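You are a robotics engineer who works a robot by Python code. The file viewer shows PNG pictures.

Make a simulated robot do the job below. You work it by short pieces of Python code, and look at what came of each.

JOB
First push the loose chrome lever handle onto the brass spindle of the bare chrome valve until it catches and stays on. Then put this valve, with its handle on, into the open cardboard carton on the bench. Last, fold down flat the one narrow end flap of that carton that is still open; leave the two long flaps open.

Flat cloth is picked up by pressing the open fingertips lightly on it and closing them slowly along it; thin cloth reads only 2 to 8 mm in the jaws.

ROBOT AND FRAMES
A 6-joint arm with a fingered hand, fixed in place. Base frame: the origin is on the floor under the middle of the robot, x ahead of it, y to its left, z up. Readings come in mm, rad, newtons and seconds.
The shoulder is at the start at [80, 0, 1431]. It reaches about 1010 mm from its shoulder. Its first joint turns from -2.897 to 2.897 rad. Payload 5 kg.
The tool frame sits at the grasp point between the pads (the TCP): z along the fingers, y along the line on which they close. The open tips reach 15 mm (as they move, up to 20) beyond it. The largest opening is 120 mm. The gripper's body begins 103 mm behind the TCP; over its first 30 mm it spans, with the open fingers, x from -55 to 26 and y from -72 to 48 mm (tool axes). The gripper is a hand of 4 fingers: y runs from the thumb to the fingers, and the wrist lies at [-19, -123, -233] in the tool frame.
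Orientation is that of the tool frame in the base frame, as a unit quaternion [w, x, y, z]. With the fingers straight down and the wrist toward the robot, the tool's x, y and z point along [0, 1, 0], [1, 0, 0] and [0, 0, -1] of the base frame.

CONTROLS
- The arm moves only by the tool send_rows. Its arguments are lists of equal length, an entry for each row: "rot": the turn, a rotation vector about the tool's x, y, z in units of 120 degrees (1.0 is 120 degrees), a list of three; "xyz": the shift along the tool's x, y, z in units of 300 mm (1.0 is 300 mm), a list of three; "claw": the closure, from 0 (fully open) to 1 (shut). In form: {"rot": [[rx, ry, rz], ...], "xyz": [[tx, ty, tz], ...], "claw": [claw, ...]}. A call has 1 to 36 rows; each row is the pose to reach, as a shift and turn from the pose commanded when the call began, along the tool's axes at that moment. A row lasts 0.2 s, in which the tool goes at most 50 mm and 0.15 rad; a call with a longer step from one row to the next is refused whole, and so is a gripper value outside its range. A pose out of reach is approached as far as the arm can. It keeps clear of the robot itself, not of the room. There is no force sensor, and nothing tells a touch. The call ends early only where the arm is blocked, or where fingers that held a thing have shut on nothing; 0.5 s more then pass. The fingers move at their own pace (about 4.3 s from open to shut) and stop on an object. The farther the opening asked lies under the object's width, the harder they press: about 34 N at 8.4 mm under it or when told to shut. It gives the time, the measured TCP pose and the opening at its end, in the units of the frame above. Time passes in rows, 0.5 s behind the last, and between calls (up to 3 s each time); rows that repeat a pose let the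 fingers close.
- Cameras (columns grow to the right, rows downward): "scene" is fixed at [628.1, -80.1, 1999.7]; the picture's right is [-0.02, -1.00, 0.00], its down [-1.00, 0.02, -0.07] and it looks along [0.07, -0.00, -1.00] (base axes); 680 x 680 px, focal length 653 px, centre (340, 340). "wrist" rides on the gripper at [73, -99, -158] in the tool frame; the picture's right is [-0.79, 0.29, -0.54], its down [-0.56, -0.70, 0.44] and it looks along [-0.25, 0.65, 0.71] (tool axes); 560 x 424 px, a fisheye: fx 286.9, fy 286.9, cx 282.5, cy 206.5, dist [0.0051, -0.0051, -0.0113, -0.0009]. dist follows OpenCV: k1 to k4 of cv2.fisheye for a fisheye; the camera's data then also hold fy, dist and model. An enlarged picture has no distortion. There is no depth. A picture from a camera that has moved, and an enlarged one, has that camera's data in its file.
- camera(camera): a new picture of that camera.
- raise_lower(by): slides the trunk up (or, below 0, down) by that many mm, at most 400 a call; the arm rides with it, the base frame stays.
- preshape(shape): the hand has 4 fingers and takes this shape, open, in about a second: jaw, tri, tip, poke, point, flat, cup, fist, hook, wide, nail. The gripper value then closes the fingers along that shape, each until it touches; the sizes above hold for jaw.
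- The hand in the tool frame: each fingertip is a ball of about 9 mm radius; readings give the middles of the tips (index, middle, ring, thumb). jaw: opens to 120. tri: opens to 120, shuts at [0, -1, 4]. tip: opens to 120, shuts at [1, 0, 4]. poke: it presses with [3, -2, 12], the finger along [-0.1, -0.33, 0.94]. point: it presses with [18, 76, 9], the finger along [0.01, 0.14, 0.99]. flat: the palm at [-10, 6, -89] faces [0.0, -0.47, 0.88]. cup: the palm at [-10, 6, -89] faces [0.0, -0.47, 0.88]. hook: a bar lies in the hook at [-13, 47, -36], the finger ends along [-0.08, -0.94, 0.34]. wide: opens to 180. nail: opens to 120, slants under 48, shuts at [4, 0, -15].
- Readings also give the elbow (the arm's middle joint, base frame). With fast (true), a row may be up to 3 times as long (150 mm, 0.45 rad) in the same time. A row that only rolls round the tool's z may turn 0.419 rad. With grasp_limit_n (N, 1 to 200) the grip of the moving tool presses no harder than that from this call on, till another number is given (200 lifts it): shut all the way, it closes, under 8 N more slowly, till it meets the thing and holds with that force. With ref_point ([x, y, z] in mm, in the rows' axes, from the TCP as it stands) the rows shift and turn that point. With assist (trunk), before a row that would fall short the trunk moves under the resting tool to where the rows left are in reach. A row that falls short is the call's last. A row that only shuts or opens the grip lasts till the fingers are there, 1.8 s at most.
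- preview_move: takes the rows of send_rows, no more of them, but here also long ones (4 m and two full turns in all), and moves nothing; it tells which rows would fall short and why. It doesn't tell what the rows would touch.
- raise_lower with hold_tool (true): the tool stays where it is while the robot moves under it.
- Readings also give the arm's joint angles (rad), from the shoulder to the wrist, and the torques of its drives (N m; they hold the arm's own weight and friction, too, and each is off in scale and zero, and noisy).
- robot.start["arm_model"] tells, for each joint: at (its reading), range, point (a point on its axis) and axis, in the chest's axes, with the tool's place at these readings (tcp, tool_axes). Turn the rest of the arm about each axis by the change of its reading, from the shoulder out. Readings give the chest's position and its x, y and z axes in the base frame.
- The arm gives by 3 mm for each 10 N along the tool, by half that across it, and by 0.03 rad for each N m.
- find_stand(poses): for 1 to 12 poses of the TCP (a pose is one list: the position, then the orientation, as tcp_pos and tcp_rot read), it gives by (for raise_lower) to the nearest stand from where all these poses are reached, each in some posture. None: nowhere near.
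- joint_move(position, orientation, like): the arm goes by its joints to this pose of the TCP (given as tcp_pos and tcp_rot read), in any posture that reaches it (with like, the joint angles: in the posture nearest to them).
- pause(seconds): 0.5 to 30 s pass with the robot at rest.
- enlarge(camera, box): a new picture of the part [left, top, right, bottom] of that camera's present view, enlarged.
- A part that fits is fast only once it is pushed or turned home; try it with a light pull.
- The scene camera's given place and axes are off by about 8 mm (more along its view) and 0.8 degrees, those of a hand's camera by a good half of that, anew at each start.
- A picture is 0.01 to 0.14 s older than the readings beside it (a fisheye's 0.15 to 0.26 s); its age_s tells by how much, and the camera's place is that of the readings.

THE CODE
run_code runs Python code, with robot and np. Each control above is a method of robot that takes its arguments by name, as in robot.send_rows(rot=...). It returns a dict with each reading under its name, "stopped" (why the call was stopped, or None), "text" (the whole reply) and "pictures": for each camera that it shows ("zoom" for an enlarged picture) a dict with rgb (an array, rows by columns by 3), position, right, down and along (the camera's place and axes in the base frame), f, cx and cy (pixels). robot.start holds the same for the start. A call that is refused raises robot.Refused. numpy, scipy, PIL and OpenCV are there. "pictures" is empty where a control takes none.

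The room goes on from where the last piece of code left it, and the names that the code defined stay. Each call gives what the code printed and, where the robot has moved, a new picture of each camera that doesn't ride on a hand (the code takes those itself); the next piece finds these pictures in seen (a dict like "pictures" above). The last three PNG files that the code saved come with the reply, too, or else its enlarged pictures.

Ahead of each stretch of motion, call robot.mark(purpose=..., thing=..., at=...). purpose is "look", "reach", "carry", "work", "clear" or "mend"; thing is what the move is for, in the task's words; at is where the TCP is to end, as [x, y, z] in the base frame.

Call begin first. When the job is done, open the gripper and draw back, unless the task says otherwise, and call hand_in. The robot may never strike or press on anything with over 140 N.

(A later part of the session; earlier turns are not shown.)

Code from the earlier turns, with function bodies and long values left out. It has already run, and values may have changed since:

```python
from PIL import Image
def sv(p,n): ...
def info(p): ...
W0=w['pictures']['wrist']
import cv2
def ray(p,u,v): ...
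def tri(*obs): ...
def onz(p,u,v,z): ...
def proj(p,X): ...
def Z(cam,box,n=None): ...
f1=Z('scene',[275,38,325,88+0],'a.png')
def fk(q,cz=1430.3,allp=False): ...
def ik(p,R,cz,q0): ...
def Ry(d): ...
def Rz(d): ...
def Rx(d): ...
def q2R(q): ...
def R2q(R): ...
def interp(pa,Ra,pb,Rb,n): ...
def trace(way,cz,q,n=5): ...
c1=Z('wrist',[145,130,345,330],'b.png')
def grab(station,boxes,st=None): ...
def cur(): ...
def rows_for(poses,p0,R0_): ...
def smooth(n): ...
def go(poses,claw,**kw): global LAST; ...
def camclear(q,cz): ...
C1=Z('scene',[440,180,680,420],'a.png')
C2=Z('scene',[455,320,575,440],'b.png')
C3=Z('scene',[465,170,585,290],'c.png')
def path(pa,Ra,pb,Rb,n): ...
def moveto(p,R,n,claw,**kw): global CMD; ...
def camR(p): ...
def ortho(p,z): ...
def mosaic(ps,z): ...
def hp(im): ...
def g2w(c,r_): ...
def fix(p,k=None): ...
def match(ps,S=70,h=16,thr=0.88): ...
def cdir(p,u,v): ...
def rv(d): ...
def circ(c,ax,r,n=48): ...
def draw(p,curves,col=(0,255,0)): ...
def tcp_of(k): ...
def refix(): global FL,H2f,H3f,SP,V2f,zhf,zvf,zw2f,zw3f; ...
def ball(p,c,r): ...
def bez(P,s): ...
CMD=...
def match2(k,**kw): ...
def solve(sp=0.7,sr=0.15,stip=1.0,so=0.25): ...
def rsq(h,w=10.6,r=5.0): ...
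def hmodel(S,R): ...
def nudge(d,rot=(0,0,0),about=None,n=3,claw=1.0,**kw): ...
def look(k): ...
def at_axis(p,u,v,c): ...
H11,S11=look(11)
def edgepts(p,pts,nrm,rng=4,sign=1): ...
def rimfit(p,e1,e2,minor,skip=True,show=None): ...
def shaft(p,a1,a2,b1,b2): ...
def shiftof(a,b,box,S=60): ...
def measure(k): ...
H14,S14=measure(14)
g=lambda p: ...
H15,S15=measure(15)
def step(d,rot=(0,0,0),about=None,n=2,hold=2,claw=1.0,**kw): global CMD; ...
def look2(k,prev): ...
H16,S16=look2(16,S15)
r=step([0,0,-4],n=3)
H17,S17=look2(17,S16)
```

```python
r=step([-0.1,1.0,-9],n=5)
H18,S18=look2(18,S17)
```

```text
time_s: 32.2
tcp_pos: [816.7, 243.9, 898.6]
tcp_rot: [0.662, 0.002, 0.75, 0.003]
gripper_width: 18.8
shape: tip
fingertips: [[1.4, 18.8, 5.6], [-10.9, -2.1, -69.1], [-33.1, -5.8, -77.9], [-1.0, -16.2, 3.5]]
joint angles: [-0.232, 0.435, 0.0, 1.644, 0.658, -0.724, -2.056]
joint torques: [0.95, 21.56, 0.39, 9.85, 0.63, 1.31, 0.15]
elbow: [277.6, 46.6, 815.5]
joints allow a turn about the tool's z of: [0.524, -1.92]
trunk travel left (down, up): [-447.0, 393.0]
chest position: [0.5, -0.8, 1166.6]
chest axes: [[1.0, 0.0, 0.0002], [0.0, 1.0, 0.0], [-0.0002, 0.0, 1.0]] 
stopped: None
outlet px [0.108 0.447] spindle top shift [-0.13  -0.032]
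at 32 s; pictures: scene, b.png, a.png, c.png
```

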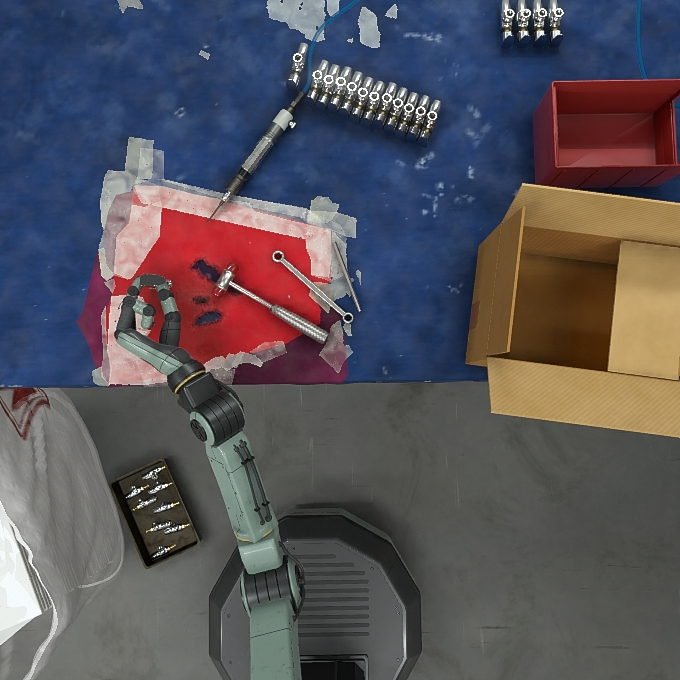

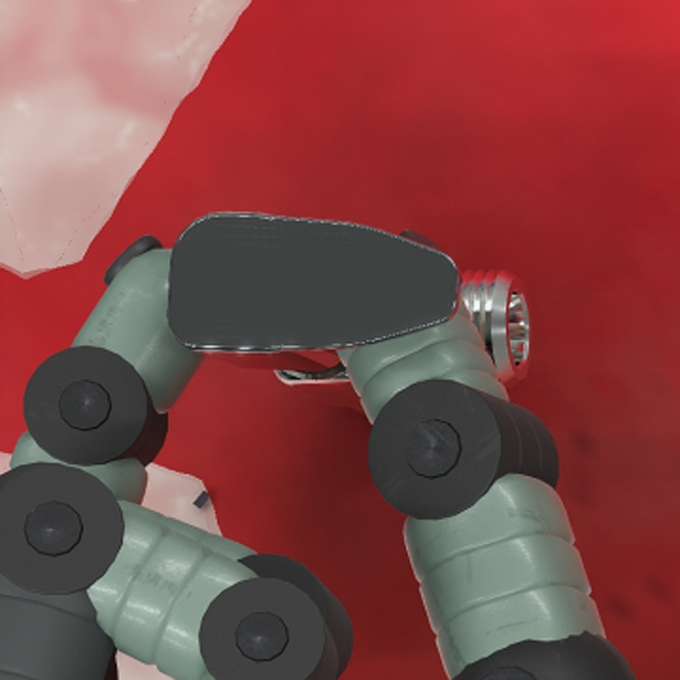

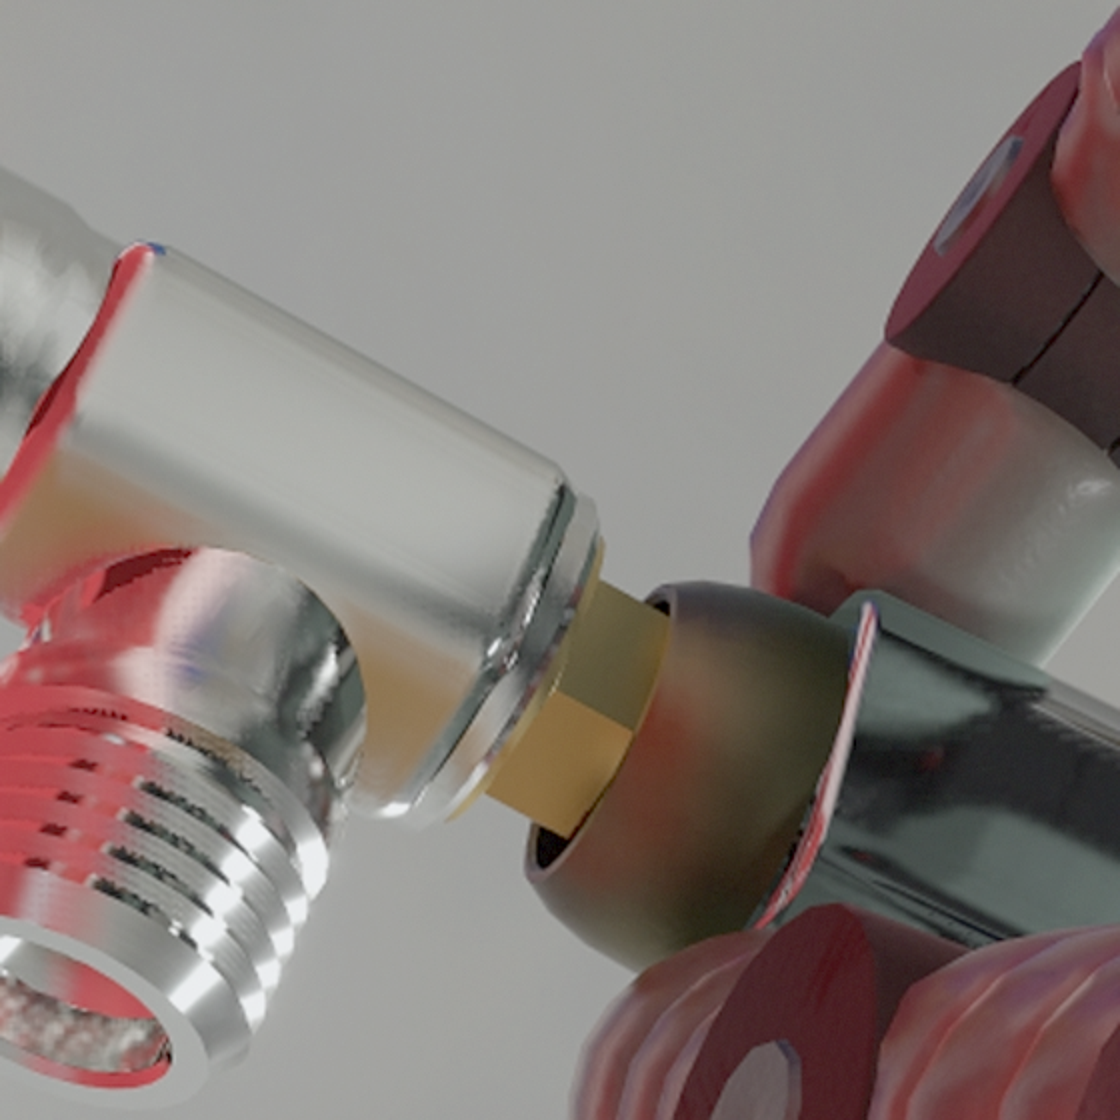

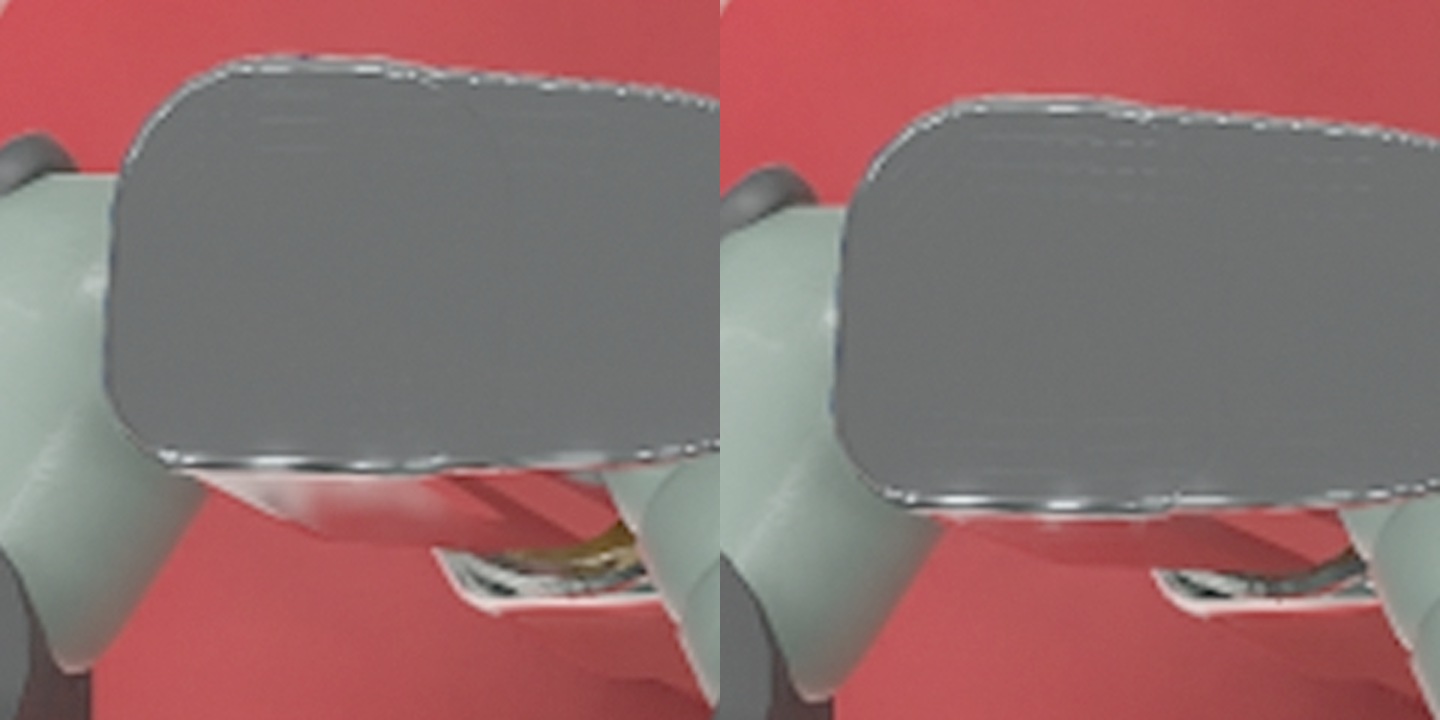

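```python
r=step([0,0,-4.5],rot=(3.5,3.0,0),about=[823,245,898],n=4,grasp_limit_n=15)
H19,S19=look2(19,S18)
```

```text
time_s: 33.9
tcp_pos: [816.7, 243.2, 897.0]
tcp_rot: [0.645, 0.023, 0.764, 0.026]
gripper_width: 17.9
shape: tip
fingertips: [[1.3, 18.8, 5.2], [-10.9, -2.1, -69.1], [-33.1, -5.8, -77.9], [-1.0, -16.2, 3.5]]
joint angles: [-0.227, 0.44, 0.0, 1.637, 0.674, -0.73, -1.993]
joint torques: [0.73, 18.75, 0.72, 7.94, 0.35, 0.39, 0.26]
elbow: [283.2, 46.9, 817.8]
joints allow a turn about the tool's z of: [0.698, -1.92]
trunk travel left (down, up): [-447.0, 393.0]
chest position: [-0.0, -1.0, 1166.6]
chest axes: [[1.0, 0.0, 0.0007], [0.0, 1.0, 0.0002], [-0.0007, -0.0002, 1.0]] 
stopped: None
outlet px [0.267 0.124] spindle top shift [-0.036 -0.078]
at 34 s; pictures: scene, b.png, a.png, c.png
```

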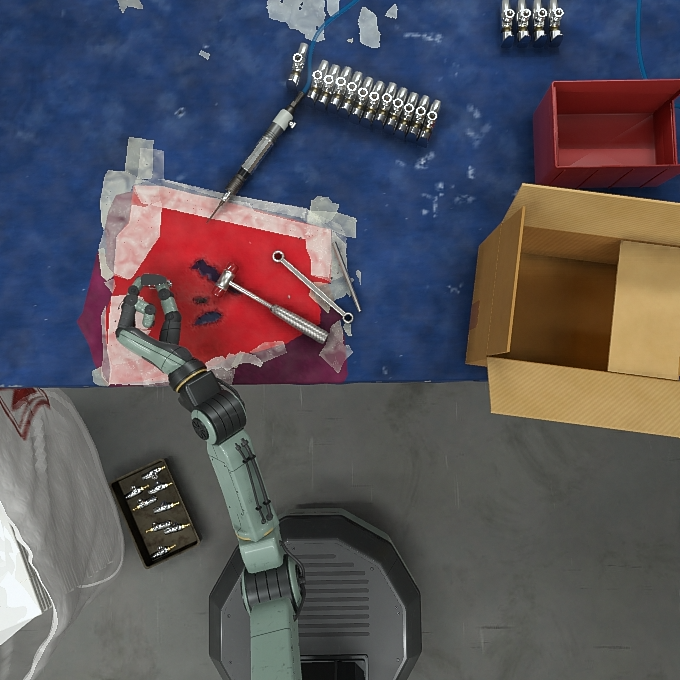

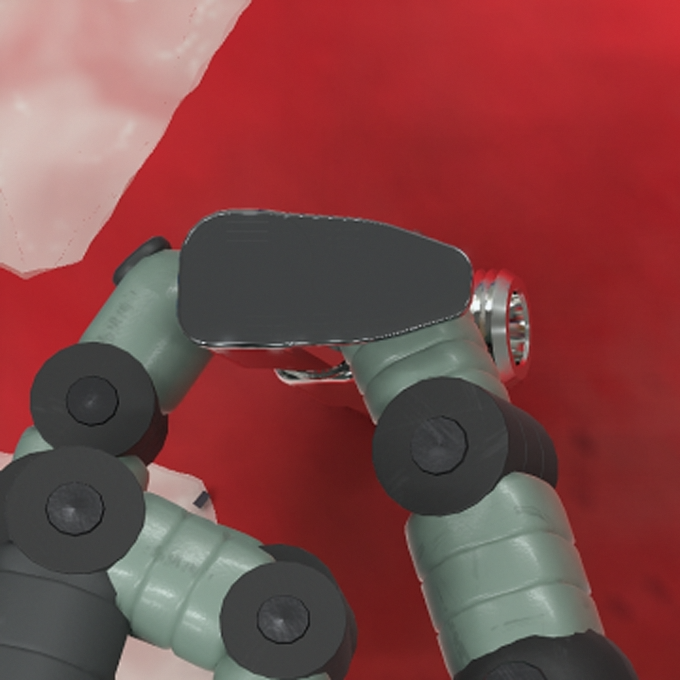

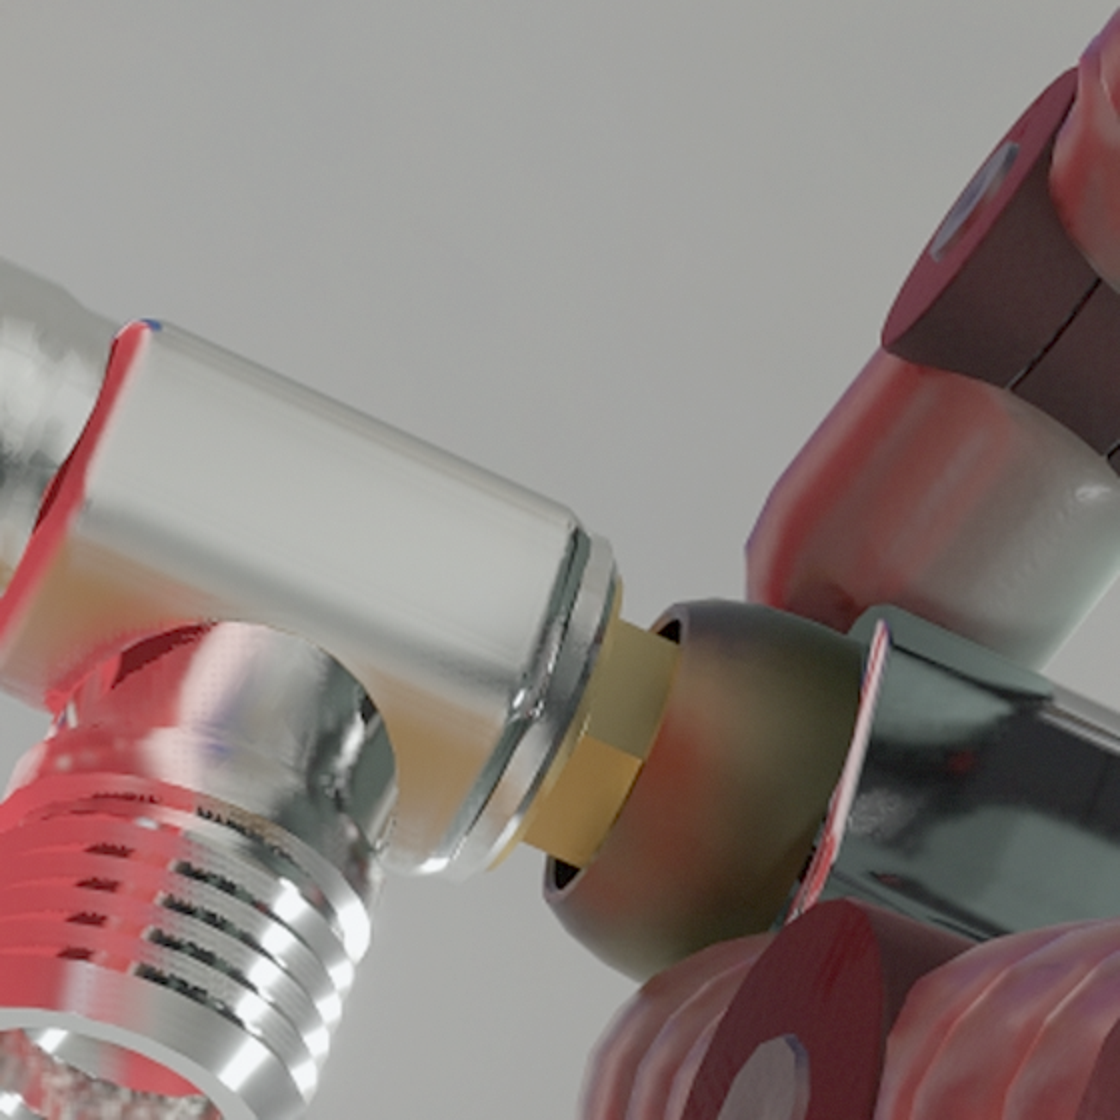

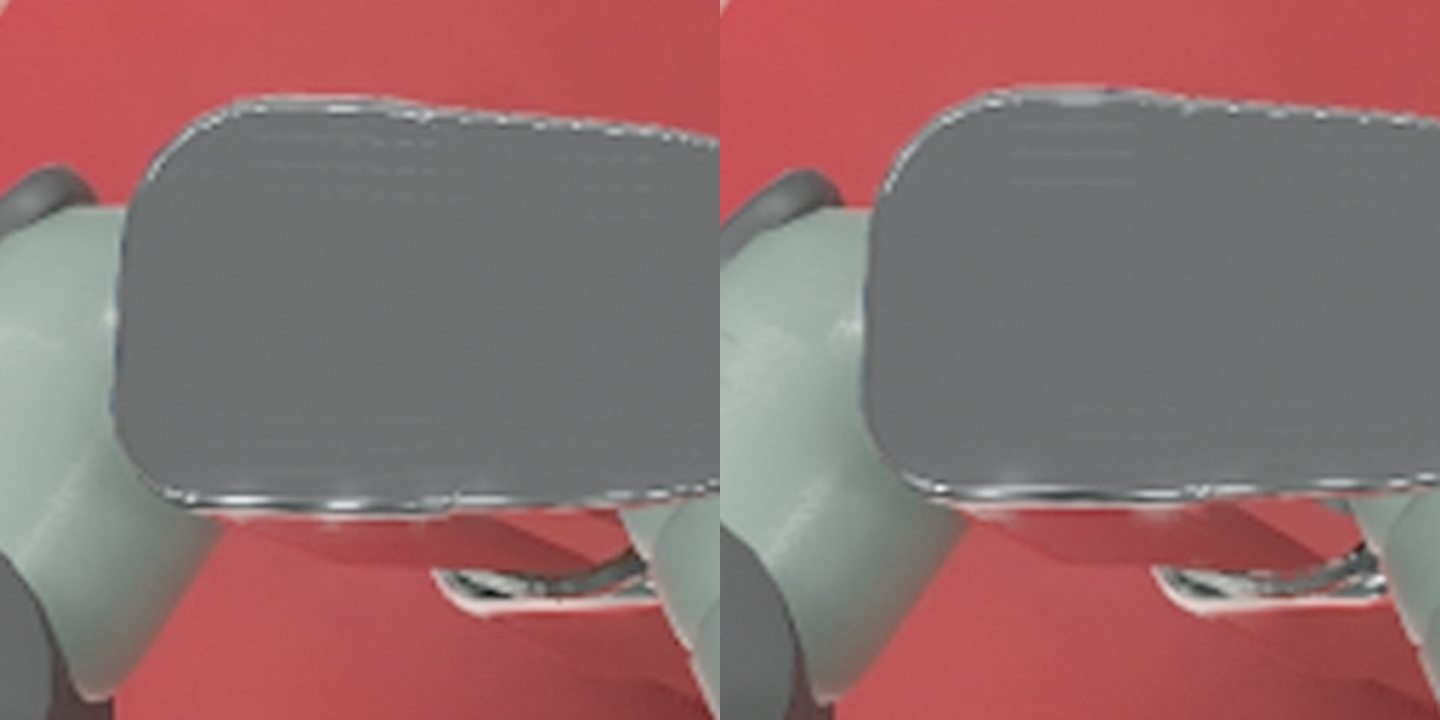

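```python
r=step([0,0.2,-6],rot=(1.5,2.0,0),about=[823,245,894],n=5,grasp_limit_n=20)
H20,S20=look2(20,S19)
```

```text
time_s: 35.5
tcp_pos: [816.0, 242.4, 894.8]
tcp_rot: [0.632, 0.032, 0.773, 0.034]
gripper_width: 17.3
shape: tip
fingertips: [[1.3, 18.8, 5.2], [-10.9, -2.1, -69.1], [-33.1, -5.8, -77.9], [-1.5, -14.7, 3.5]]
joint angles: [-0.223, 0.443, 0.0, 1.639, 0.665, -0.744, -1.946]
joint torques: [0.98, 14.83, 0.82, 4.49, 0.01, -0.75, 0.45]
elbow: [282.7, 45.5, 816.0]
joints allow a turn about the tool's z of: [0.698, -1.92]
trunk travel left (down, up): [-447.0, 393.0]
chest position: [-0.7, -0.5, 1166.8]
chest axes: [[1.0, 0.0, 0.0013], [0.0, 1.0, 0.0003], [-0.0013, -0.0003, 1.0]] 
stopped: None
outlet px [0.917 2.275] spindle top shift [-0.663 -0.267]
at 36 s; pictures: scene, b.png, a.png, c.png
```

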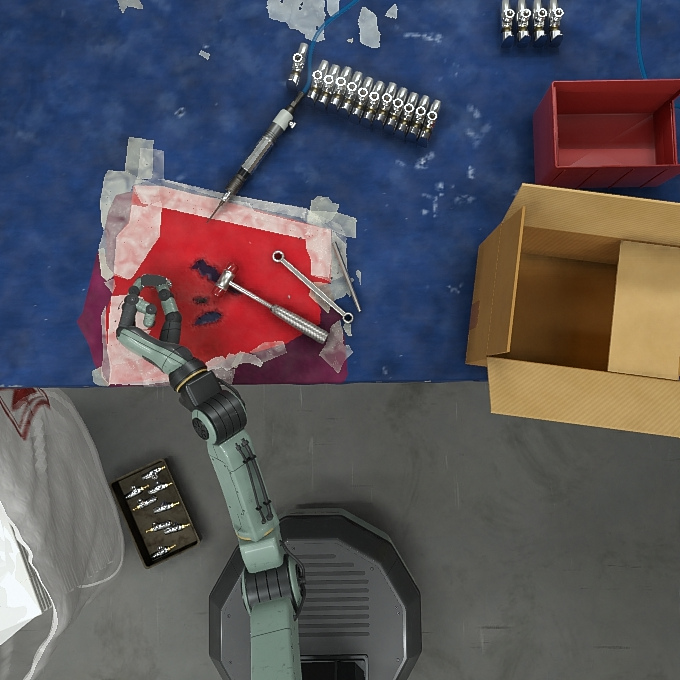

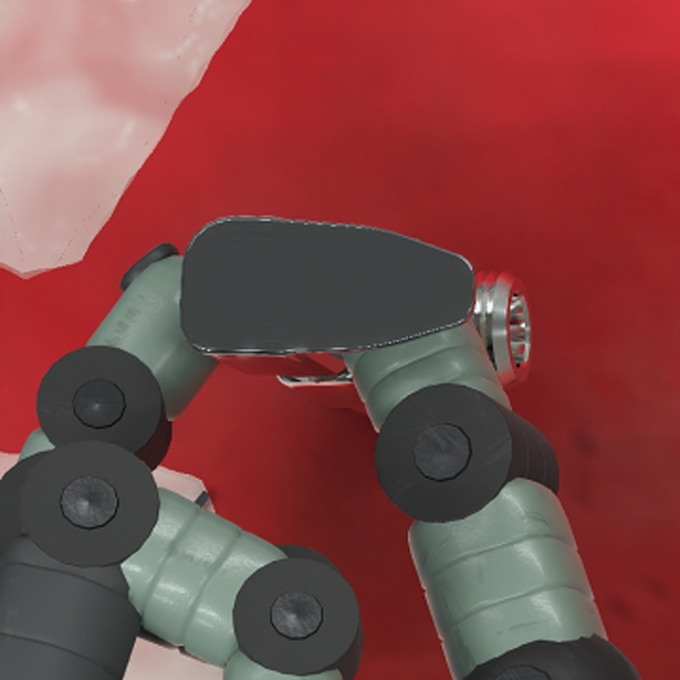

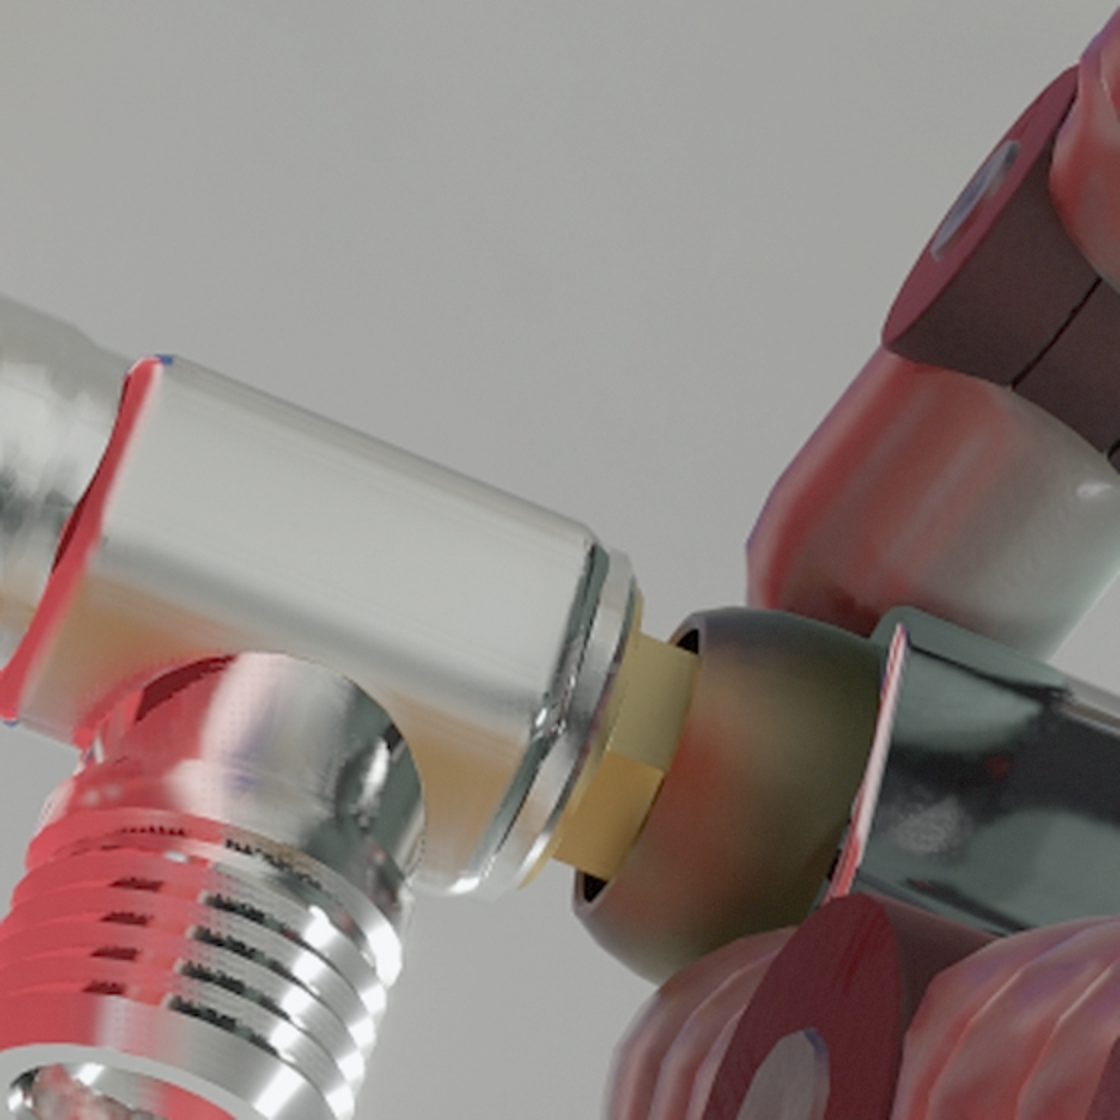

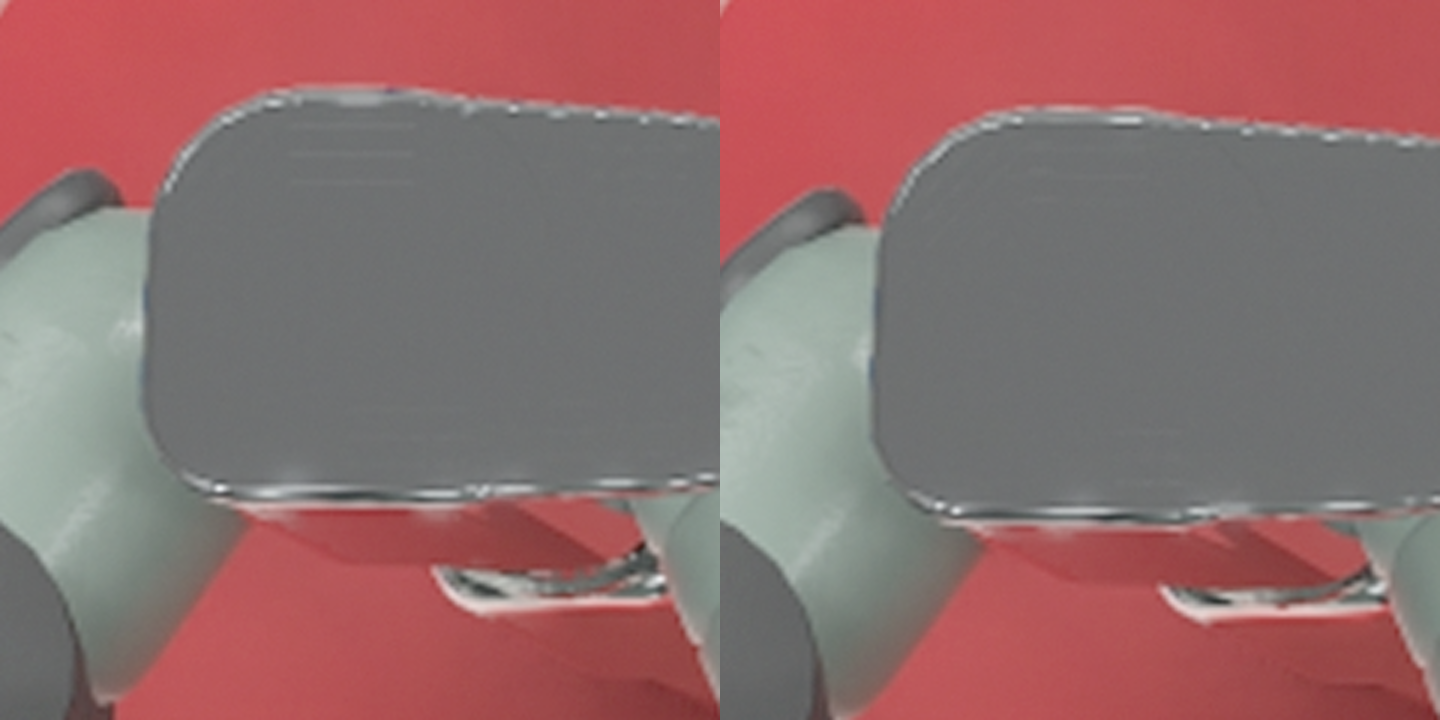

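```python
f1b=Z('scene',[275,38,330,93]);f1f=fix(f1b,'scene')
Image.fromarray(g(f1b)).resize((1360,1360),Image.BICUBIC).save('a.png')
f4=Z('scene',[405,90,460,145]);Image.fromarray(g(f4)).resize((1360,1360),Image.BICUBIC).save('b.png')
V20=Z('wrist',[160,160,320,320]);Image.fromarray(g(V20)).resize((1120,1120),Image.BICUBIC).save('c.png')
ff=fix(f1,'scene')
for nm,uv,z_ in (('base top',(408,70),844),('sq lo R',(408,282),844.5),('sq hi R',(361,446),844.5),('sq hi L',(237,412),844.5),('flange',(285,436),842.3),('rim',(283,443),842.6),('hub lo',(268,502),844.5),('outlet',(307,268),862.3)):
    print(nm,onz(ff,*uv,z_))
```

```text
base top [1276.5  -21.5  844. ]
sq lo R [1246.1  -21.4  844.5]
sq hi R [1223.   -14.8  844.5]
sq hi L [1228.     2.   844.5]
flange [1225.7   -4.3  842.3]
rim [1224.5   -4.1  842.6]
hub lo [1215.2   -2.1  844.5]
outlet [1238.8   -8.7  862.3]
at 36 s; pictures: a.png, b.png, c.png
```

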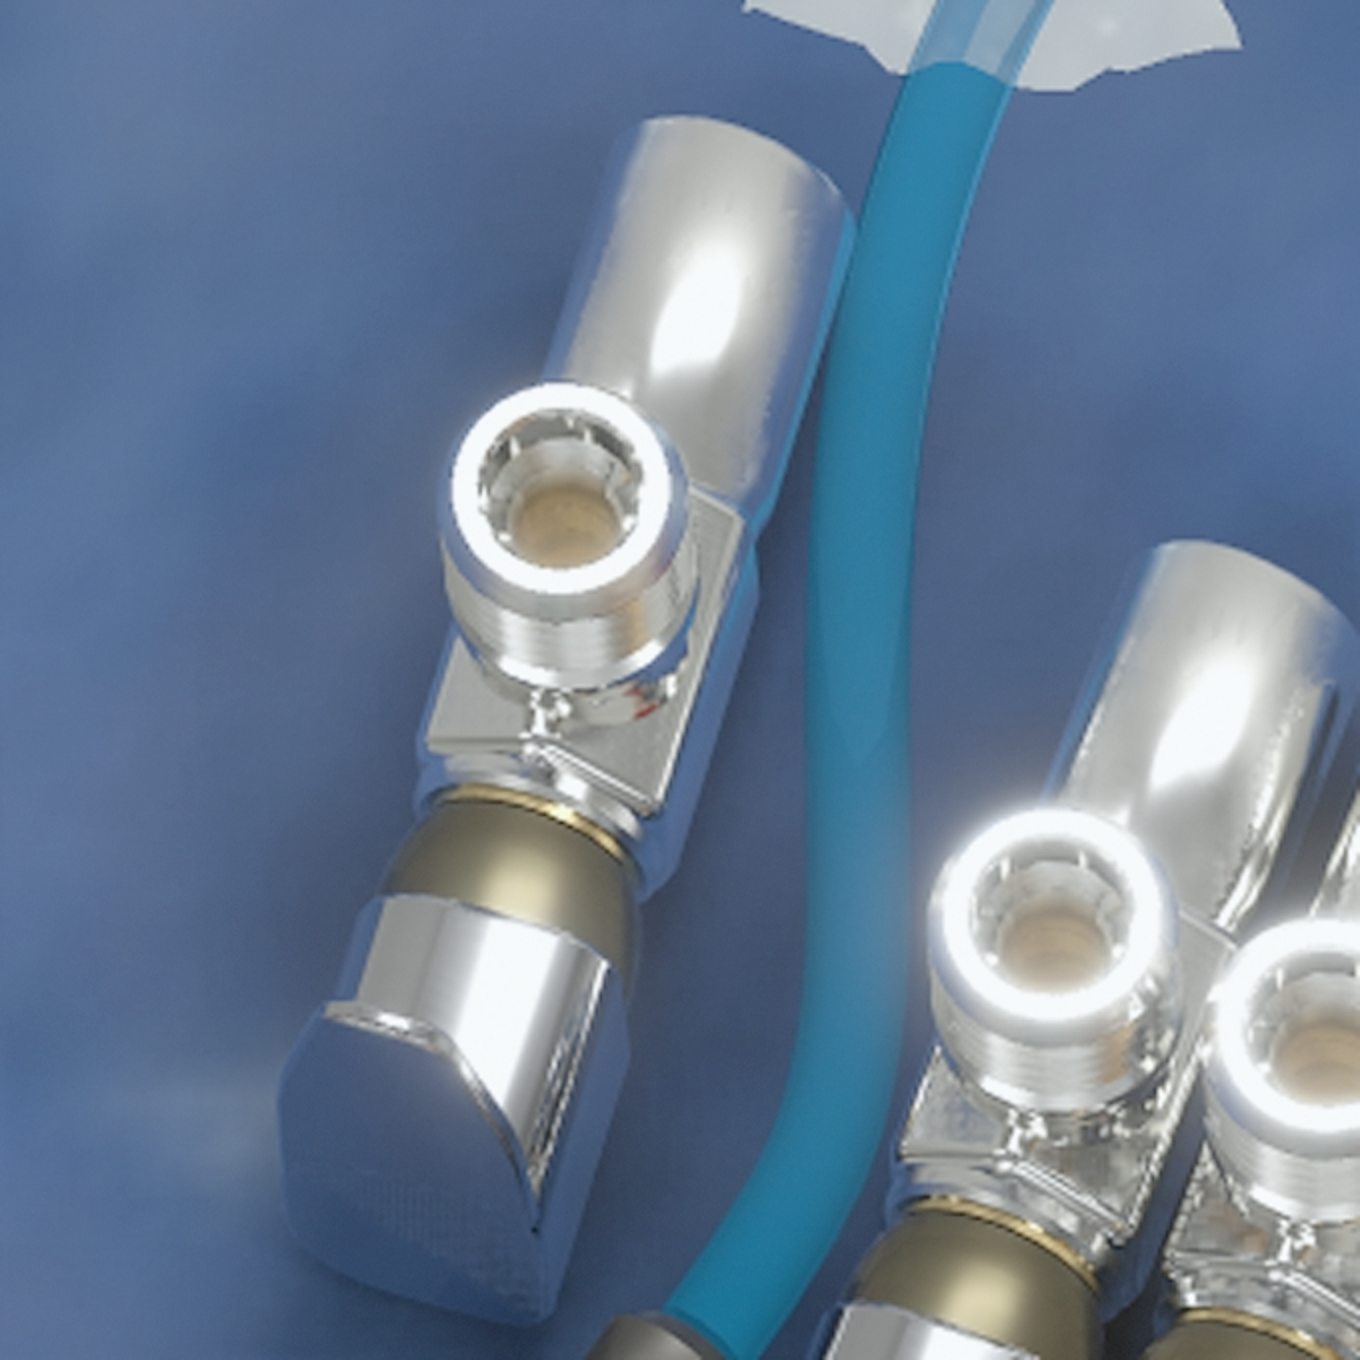

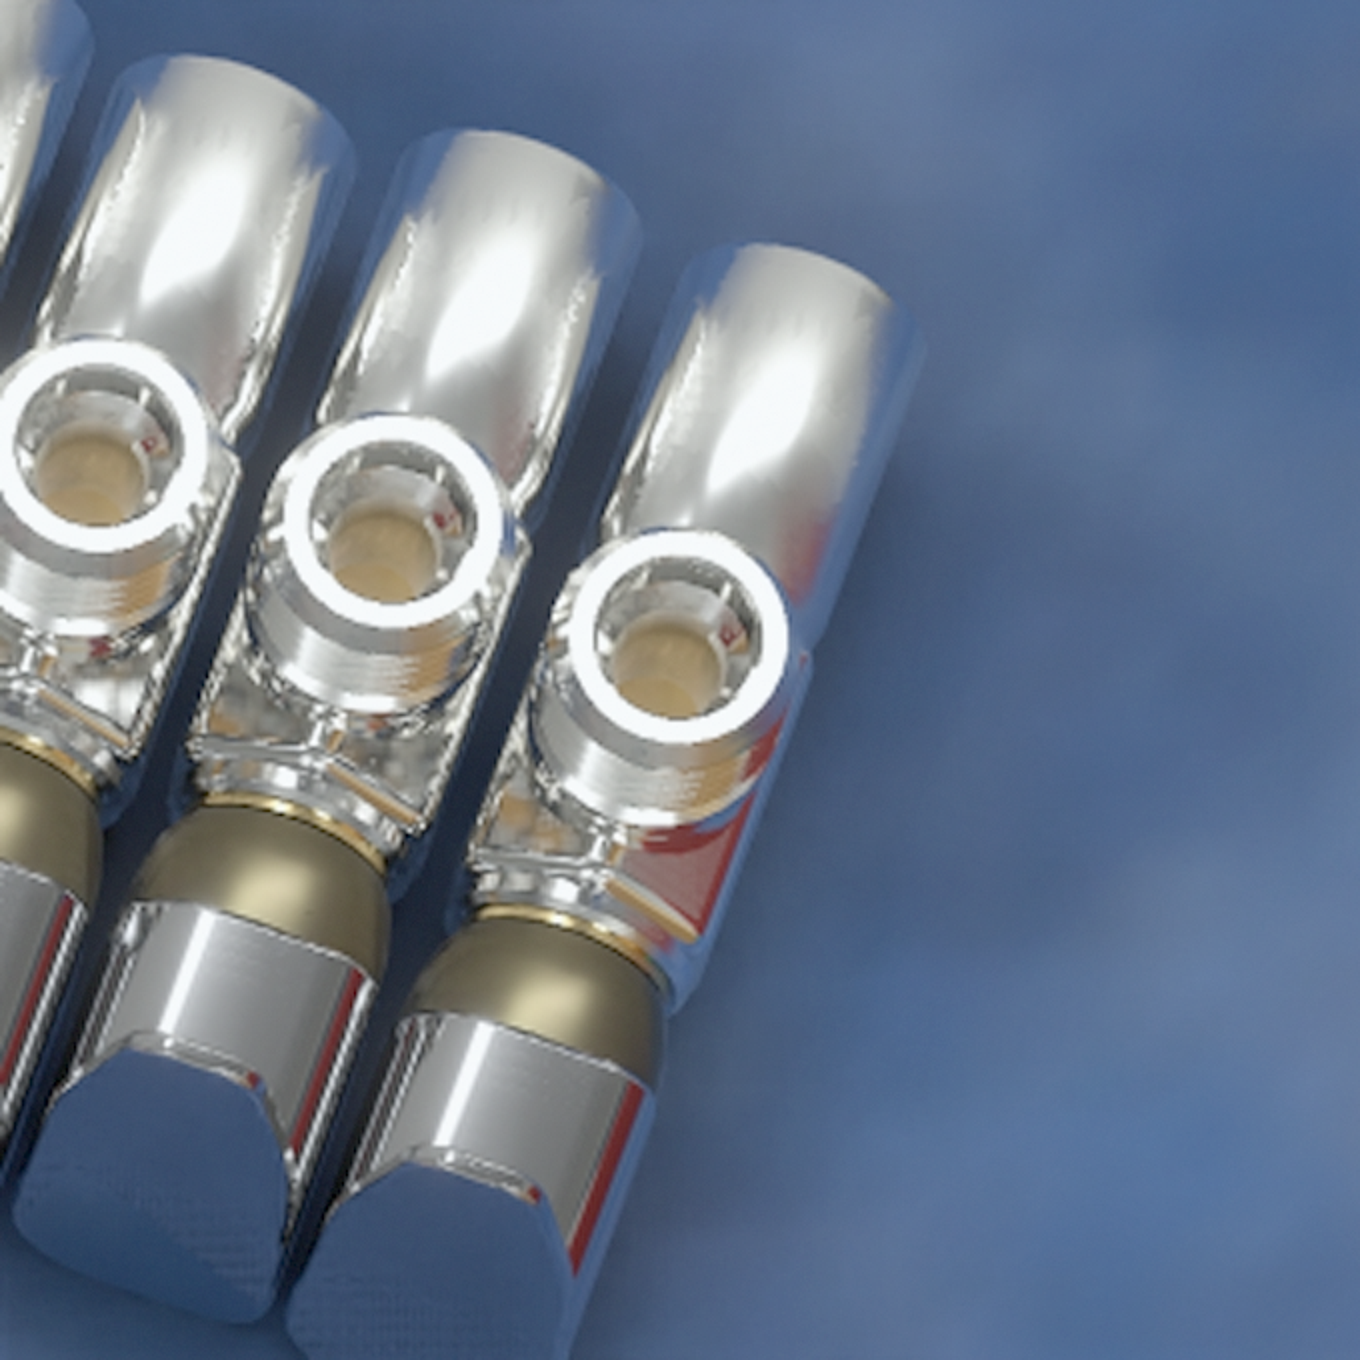

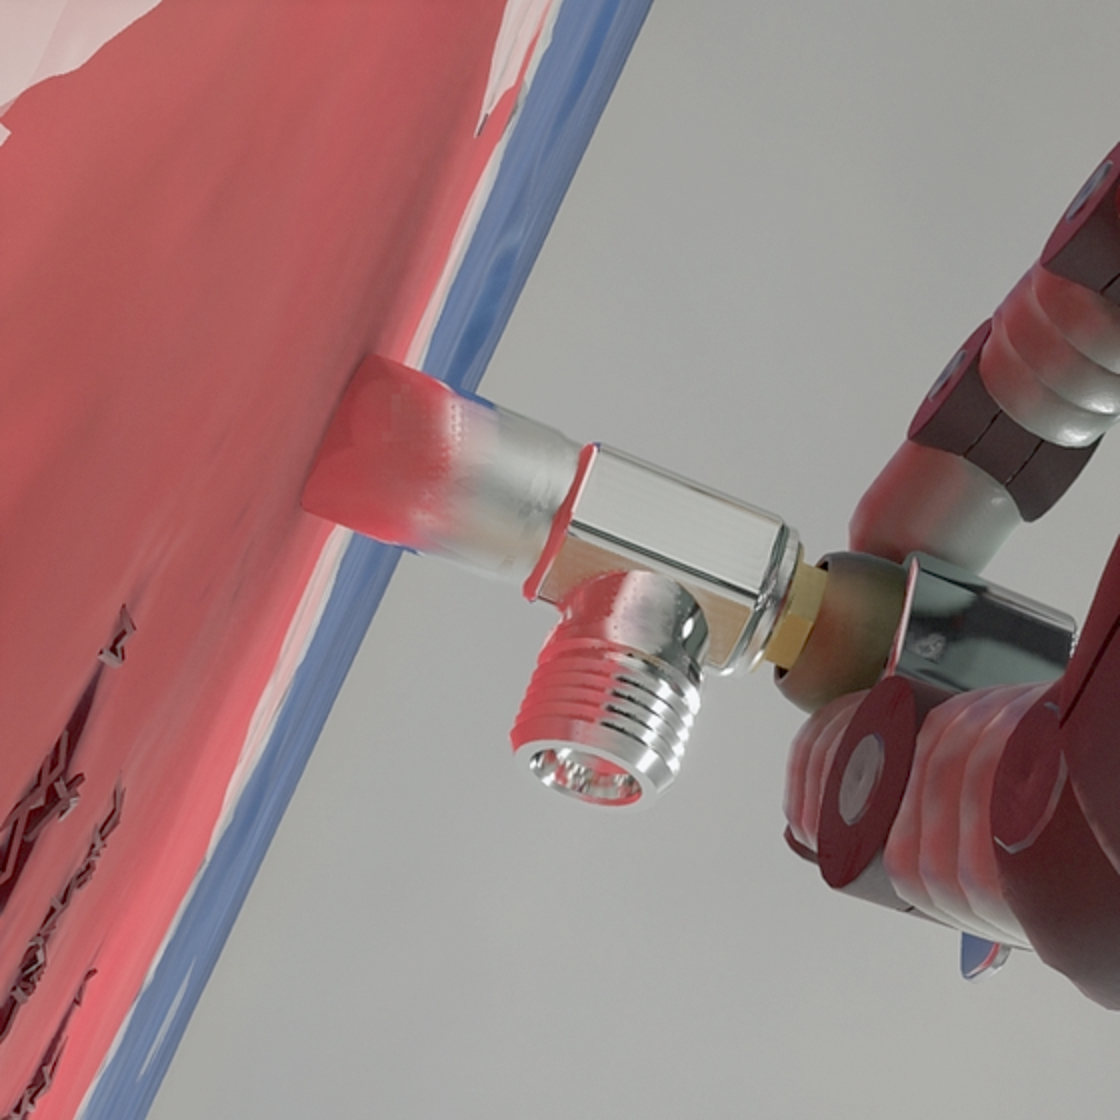

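```python
C1f,C2f,C3f,c1f=fix(C1,'scene'),fix(C2,'scene'),fix(C3,'scene'),fix(c1,0)
K={}
K['NL']=tri((C2f,181,205),(c1f,132,336));K['nearflap']=tri((C2f,204,522),(c1f,46,431));K['endN']=tri((C2f,301,180),(c1f,204,274))
K['endF']=tri((C3f,335,206),(c1f,379,71));K['farflap']=tri((C3f,325,82),(c1f,392,43));K['clF']=tri((C1f,513,171),(c1f,477,297))
for k,v in K.items(): print(k,v)
ZC=K['NL'][0][2]
print('FL',onz(C3f,208,303,ZC),'closed near',onz(C1f,477,541,ZC+2),'closed far',onz(C1f,513,171,ZC+2),'NR',onz(C1f,675,567,ZC))
print('bottom',onz(C2f,60,248,823),onz(C3f,80,429,823))
W0f=fix(W0,0)
print('floor far edge',onz(C1f,235,207,827),onz(C1f,499,240,827),onz(c1f,243,242,827),onz(c1f,420,395,827))
print('near flap right end',onz(W0f,331,404,K['nearflap'][0][2]))
A=Z('scene',[90,250,330,680],'a.png');A2=Z('scene',[100,260,260,460],'b.png');print(info(A2),A2['rgb'].shape)
p,R=cur();A2f=fix(A2,'scene')
def totool(u,v,x):
    o,d=ray(A2f,u,v);o=R.T@(o-p);d=R.T@d;return np.round(o+d*(x-o[0])/d[0])
cs=[[p+R@np.array([-19,y,z]) for y in (-180,80)] for z in range(-280,21,20)]+[[p+R@np.array([-19,y,z]) for z in (-280,20)] for y in range(-180,81,20)]
Image.fromarray(draw(A2f,cs)).resize((A2['rgb'].shape[1]*2,A2['rgb'].shape[0]*2)).save('b.png')
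```

```text
NL (array([ 682.7, -307.9,  995.4]), [0.2, 0.2])
nearflap (array([ 598.1, -295.6, 1062. ]), [0.3, 0.3])
endN (array([ 682.8, -313.5, 1100.4]), [0.1, 0.1])
endF (array([ 889.3, -342.6, 1100. ]), [0.3, 0.3])
farflap (array([ 920.4, -340.6, 1102.4]), [0.1, 0.1])
clF (array([ 862.8, -525.6,  996.5]), [1.2, 1.2])
FL [ 892.3 -337.3  995.4] closed near [ 657.5 -494.7  997.4] closed far [ 862.7 -523.9  997.4] NR [ 642.2 -603.3  995.4]
bottom [ 678.6 -308.   823. ] [ 896.  -338.8  823. ]
floor far edge [ 880.6 -418.   827. ] [ 857.1 -588.3  827. ] [ 892.7 -358.4  827. ] [ 856.8 -593.8  827. ]
near flap right end [ 557.6 -597.1 1062. ]
{'position': [628.1, -80.1, 1999.7], 'right': [-0.02, -0.9998, 0.0], 'down': [-0.9971, 0.0199, -0.0731], 'along': [0.0731, -0.0015, -0.9973], 'f': 2221.6, 'cx': 884.0, 'cy': 272.0, 'age_s': 0.111} (680, 680, 3)
at 36 s; pictures: a.png, b.png
```

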